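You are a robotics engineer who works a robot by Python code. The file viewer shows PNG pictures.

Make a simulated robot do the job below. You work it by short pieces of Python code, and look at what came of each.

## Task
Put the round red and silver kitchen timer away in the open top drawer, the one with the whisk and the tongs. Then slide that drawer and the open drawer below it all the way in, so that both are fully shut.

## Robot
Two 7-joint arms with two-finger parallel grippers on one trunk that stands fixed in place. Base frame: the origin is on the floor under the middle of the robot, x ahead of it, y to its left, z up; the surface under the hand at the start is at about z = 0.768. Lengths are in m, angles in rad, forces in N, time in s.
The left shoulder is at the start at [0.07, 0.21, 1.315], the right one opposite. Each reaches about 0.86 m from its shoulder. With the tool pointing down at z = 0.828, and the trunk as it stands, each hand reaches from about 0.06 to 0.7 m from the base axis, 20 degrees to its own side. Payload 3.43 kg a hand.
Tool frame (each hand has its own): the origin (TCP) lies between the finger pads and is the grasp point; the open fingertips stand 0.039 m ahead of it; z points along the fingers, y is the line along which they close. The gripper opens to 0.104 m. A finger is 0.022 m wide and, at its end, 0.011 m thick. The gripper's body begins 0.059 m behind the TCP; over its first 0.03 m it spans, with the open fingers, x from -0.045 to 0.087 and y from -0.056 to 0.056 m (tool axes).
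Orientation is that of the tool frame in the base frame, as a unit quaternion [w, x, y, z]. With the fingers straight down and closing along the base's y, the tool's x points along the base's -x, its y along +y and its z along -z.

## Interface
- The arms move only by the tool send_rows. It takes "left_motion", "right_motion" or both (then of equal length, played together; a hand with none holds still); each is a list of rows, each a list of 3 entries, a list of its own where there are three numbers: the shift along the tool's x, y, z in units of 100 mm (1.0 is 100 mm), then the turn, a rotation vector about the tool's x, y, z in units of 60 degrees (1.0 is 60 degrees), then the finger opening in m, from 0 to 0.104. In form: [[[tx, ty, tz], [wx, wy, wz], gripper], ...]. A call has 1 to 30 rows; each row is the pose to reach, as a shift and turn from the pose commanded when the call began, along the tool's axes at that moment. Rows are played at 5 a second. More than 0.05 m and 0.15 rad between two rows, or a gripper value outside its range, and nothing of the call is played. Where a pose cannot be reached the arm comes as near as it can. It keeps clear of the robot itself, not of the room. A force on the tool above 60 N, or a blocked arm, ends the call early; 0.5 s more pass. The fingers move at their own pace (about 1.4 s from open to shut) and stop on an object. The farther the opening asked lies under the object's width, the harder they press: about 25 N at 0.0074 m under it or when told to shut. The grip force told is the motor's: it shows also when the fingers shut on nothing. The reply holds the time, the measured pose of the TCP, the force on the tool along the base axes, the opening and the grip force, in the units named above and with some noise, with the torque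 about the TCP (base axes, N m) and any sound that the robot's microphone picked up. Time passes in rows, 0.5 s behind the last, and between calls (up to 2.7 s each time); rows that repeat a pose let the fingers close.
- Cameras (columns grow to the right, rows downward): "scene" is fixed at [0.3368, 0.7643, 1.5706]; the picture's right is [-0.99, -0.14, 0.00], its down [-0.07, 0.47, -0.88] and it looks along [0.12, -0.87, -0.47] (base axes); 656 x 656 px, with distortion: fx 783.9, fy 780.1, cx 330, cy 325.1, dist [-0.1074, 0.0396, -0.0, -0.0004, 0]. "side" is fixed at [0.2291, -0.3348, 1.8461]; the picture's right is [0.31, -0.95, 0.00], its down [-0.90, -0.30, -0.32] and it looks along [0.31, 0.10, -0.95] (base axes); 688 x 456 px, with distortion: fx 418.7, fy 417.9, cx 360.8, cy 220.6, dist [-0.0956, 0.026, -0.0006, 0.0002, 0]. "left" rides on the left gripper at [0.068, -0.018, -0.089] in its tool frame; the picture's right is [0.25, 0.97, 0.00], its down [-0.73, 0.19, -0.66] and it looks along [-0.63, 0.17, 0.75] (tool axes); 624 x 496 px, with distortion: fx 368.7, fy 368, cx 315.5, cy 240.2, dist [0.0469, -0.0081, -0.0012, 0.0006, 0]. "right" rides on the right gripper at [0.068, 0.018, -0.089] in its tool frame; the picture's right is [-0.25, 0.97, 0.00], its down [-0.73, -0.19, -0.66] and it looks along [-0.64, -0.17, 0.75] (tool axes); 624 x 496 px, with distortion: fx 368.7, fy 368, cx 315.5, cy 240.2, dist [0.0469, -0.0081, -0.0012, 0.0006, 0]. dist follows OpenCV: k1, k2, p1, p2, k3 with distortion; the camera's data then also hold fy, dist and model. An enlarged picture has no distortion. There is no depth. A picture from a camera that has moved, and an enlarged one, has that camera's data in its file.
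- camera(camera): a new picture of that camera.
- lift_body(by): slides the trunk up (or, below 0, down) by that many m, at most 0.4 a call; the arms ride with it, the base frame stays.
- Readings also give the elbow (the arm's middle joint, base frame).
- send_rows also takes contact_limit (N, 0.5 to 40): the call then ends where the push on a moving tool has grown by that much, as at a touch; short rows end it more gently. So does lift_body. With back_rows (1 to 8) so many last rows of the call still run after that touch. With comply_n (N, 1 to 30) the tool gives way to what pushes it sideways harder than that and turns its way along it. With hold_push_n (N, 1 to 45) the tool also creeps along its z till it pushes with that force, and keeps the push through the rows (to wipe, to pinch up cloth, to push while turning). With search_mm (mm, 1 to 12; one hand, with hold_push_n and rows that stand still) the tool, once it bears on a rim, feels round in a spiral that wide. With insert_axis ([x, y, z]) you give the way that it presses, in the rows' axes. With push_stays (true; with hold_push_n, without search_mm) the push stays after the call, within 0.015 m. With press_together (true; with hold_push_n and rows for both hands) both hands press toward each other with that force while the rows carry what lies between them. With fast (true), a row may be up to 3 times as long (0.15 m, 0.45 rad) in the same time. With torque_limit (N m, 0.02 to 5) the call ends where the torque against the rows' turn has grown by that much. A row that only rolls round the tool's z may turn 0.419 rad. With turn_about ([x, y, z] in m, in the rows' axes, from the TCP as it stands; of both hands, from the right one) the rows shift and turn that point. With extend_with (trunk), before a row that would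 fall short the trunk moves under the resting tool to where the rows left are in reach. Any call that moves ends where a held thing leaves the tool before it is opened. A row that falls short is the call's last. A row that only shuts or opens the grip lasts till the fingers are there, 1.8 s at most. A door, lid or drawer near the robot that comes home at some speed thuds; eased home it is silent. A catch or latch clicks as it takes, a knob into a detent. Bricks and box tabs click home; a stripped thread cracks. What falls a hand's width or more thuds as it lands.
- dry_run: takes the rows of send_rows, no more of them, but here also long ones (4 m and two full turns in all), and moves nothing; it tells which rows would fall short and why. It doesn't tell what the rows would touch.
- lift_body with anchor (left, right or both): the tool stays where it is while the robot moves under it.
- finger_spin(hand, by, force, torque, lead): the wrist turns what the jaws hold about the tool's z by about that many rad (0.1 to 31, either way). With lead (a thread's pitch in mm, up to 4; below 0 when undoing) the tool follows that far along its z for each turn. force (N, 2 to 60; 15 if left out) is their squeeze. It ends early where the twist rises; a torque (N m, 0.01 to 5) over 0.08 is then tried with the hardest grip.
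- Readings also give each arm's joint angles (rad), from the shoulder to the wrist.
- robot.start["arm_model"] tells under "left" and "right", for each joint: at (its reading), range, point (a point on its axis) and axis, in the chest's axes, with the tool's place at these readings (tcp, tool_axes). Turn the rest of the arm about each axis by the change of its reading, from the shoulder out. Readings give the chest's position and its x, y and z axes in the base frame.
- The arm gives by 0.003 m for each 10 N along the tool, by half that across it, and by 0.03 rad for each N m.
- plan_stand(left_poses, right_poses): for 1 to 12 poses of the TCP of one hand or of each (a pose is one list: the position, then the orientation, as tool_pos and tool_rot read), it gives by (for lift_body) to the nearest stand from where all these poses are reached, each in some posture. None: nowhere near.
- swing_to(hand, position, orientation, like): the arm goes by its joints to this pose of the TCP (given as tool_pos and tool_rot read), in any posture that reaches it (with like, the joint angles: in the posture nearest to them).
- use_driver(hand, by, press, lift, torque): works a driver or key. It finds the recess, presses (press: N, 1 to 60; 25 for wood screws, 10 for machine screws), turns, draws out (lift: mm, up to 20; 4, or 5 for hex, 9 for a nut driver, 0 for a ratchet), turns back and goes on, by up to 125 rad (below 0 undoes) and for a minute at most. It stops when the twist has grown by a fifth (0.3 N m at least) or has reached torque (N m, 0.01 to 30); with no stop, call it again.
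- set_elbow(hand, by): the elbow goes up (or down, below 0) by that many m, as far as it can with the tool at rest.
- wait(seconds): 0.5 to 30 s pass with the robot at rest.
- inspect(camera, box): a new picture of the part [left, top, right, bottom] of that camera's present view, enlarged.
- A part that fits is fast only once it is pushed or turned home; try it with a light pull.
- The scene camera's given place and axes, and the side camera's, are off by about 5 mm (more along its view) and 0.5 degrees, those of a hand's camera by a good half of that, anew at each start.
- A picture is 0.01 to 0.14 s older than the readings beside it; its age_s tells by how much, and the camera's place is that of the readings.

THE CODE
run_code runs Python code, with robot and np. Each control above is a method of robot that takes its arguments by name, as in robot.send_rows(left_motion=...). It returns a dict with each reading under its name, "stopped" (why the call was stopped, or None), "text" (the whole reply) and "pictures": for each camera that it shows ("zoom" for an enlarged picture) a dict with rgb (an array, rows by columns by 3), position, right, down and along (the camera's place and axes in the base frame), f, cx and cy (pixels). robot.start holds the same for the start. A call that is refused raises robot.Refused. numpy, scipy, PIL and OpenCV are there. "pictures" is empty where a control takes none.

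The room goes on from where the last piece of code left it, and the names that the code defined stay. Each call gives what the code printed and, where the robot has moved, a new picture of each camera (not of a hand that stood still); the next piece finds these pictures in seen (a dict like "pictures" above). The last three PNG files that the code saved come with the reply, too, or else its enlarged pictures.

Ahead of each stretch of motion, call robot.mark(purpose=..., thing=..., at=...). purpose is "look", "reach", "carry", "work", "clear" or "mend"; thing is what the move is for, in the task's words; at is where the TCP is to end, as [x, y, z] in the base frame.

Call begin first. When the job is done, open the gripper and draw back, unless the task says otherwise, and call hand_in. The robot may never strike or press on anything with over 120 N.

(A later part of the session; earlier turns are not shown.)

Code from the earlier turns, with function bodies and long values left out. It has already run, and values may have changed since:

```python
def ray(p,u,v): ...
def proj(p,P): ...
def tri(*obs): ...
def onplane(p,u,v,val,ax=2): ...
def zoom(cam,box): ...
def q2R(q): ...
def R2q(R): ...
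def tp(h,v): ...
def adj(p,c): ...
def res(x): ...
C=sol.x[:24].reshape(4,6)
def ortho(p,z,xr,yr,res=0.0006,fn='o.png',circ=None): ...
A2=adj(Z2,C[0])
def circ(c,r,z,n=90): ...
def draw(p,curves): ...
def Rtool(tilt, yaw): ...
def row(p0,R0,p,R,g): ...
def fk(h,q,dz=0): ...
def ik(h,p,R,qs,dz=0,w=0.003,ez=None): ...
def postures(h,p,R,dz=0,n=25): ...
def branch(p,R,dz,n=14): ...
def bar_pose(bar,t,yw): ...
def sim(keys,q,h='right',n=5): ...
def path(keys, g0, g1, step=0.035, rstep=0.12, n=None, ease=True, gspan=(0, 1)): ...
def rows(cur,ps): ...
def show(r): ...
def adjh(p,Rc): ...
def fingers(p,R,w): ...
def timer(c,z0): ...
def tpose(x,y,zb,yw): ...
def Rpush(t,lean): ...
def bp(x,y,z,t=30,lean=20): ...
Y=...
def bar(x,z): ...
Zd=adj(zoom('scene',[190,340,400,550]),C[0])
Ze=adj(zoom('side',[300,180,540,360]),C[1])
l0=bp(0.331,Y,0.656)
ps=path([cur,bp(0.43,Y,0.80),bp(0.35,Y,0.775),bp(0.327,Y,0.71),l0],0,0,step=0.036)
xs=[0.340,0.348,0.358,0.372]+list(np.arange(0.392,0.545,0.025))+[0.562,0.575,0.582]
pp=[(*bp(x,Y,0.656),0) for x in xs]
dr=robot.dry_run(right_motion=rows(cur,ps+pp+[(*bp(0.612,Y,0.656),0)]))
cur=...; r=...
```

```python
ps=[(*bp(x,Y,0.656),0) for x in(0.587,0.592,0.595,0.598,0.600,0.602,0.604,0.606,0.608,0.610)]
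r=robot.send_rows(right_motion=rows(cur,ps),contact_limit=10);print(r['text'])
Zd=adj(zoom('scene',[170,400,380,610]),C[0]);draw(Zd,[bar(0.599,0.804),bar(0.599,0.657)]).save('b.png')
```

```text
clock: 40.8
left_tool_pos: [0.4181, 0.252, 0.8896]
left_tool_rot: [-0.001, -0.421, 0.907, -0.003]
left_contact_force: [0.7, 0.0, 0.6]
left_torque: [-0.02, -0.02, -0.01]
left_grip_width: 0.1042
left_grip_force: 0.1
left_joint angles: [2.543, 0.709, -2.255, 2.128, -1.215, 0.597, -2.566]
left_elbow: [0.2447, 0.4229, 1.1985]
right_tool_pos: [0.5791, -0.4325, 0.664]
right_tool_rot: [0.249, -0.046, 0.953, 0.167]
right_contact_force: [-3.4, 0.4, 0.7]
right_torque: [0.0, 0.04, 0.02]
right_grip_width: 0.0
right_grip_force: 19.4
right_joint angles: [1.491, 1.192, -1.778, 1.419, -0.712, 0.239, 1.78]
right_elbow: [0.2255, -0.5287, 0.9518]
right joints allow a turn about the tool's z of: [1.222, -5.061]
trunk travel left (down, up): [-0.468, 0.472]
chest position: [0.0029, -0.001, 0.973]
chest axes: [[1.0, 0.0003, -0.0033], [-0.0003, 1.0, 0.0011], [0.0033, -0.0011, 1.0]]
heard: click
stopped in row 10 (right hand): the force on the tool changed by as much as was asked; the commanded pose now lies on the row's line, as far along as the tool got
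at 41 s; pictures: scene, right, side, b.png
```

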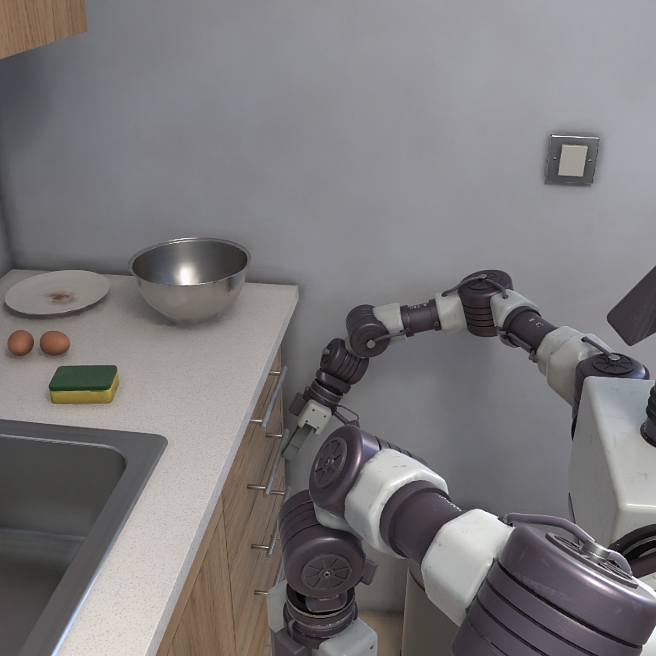

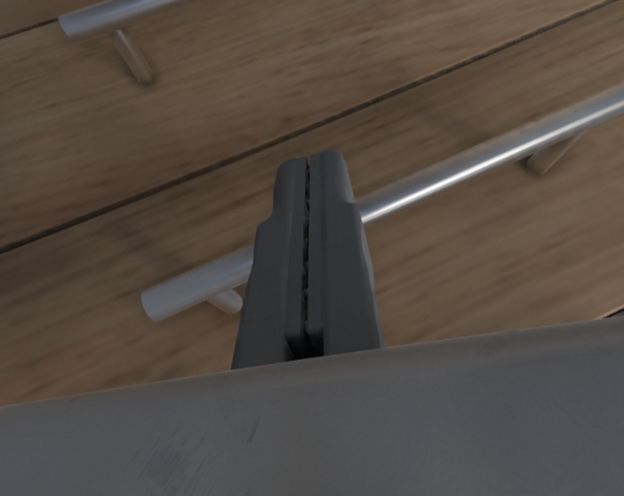

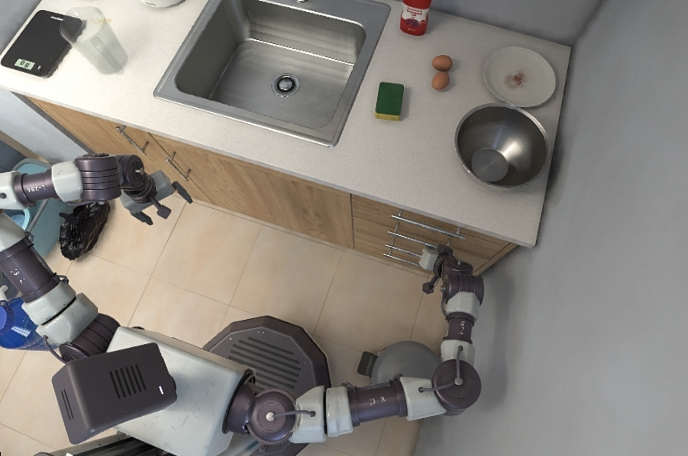

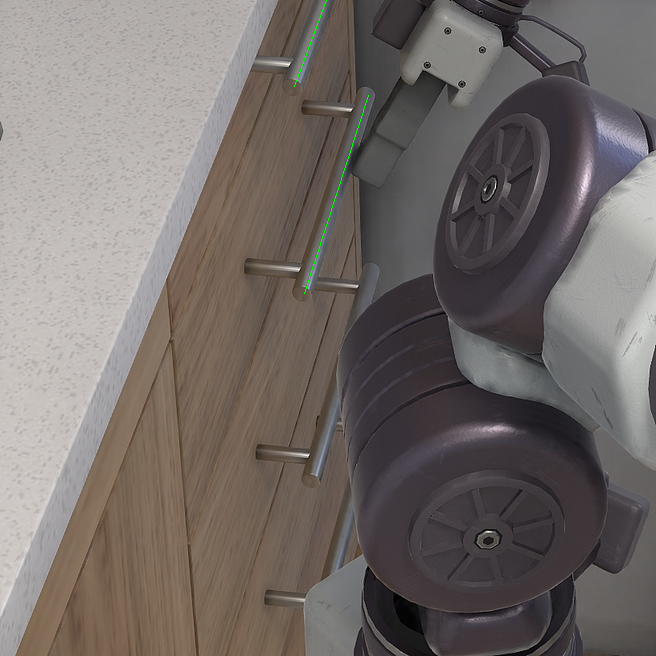

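```python
cur=bp(0.605,Y,0.656);end=bp(0.47,-0.40,0.76)
ps=path([cur,bp(0.56,Y,0.675),end],0,0.104,gspan=(0.15,0.8),step=0.03)
dr=robot.dry_run(right_motion=rows(cur,ps));print(dr['text'])
if dr['text'].startswith('every row'):
    robot.mark(purpose='clear',thing='open drawer below the top drawer',at=[float(a) for a in end[0]])
    r=robot.send_rows(right_motion=rows(cur,ps));print(r['text']);cur=end
Zd=adj(zoom('scene',[190,410,300,520]),C[0]);draw(Zd,[]).save('a.png')
Zf=adj(zoom('scene',[190,500,300,610]),C[0]);draw(Zf,[]).save('b.png')
Ze=adj(zoom('side',[325,180,455,270]),C[1]);draw(Ze,[]).save('c.png')
```

```text
every row is in reach
clock: 43.0
left_tool_pos: [0.4181, 0.2517, 0.8895]
left_tool_rot: [-0.001, -0.42, 0.908, -0.003]
left_contact_force: [-1.5, 0.5, 0.1]
left_torque: [-0.01, -0.01, 0.03]
left_grip_width: 0.1042
left_grip_force: 0.0
left_joint angles: [2.541, 0.707, -2.255, 2.124, -1.213, 0.597, -2.567]
left_elbow: [0.2467, 0.4222, 1.197]
right_tool_pos: [0.4441, -0.4077, 0.7687]
right_tool_rot: [0.254, -0.042, 0.952, 0.164]
right_contact_force: [-0.2, -0.1, -0.4]
right_torque: [-0.03, 0.01, 0.0]
right_grip_width: 0.1039
right_grip_force: 0.1
right_joint angles: [1.662, 1.581, -1.566, 2.051, -1.042, 0.12, 2.0]
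right_elbow: [0.0928, -0.5655, 0.976]
right joints allow a turn about the tool's z of: [0.873, -4.887]
trunk travel left (down, up): [-0.468, 0.472]
chest position: [0.0033, 0.0, 0.9734]
chest axes: [[1.0, 0.0, -0.0028], [0.0, 1.0, 0.001], [0.0028, -0.001, 1.0]]
at 43 s; pictures: scene, right, side, a.png, b.png, c.png
```

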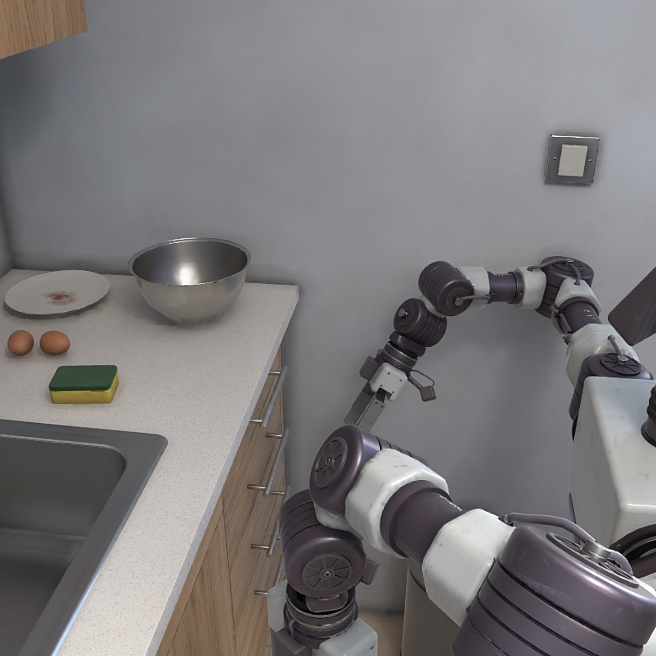

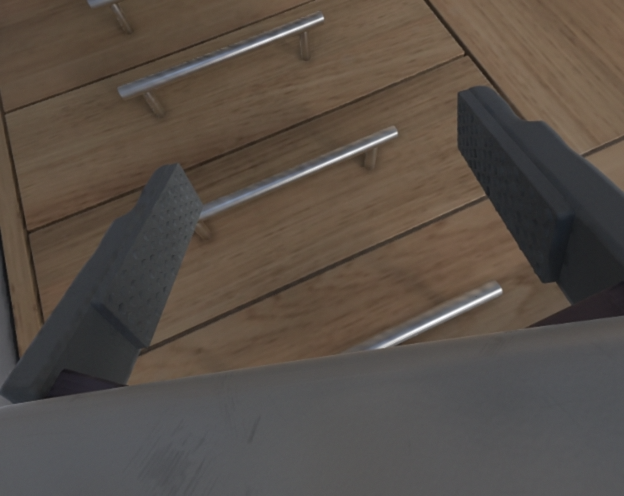

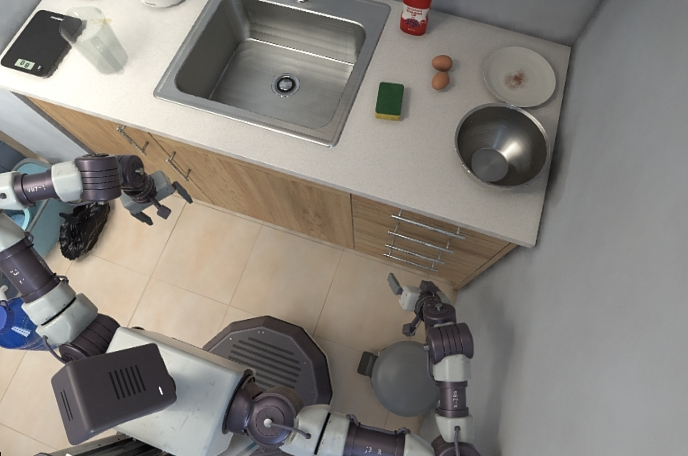

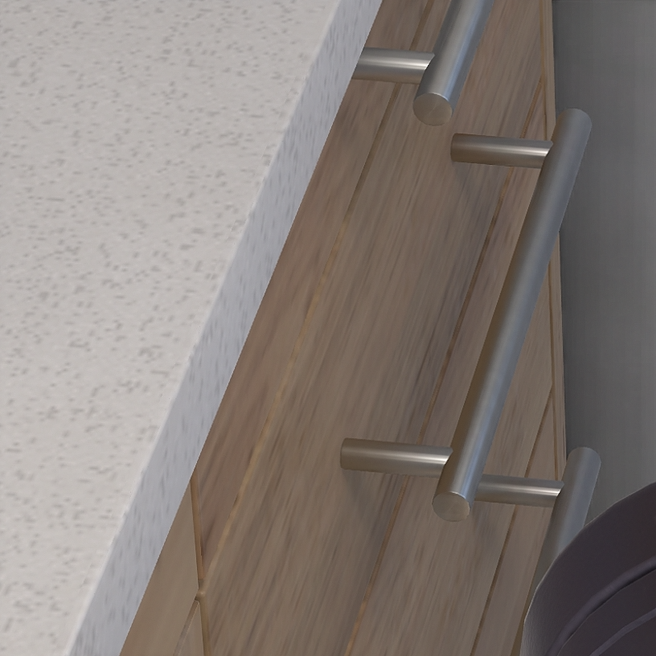

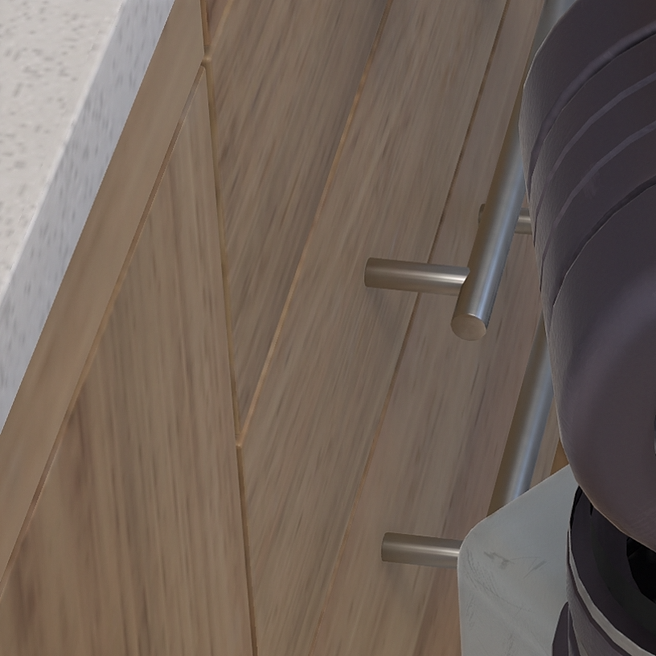

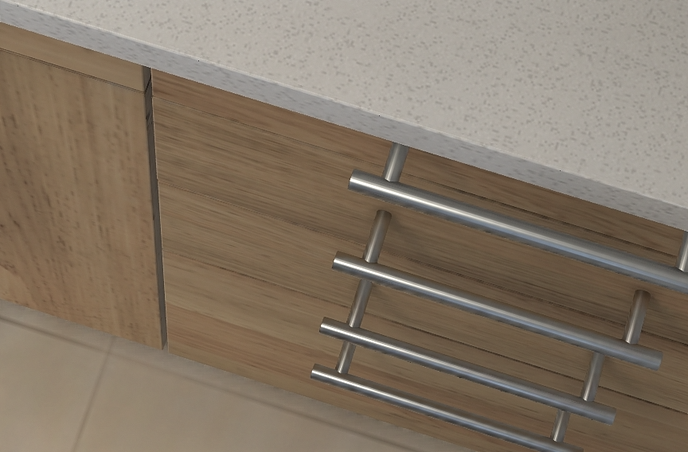

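```python
print(onplane(Zd,432,109,-0.298,1),onplane(Zd,451,507,-0.298,1),onplane(Zf,468,327,-0.298,1),onplane(A2,128,635,-0.298,1))
```

```text
[ 0.6009 -0.298   0.8024] [ 0.6006 -0.298   0.656 ] [ 0.6005 -0.298   0.51  ] [ 0.5989 -0.298   0.3859]
at 43 s; pictures: none, as the robot has not moved
```

Request:
hand_in()

```text
Handed in.
```

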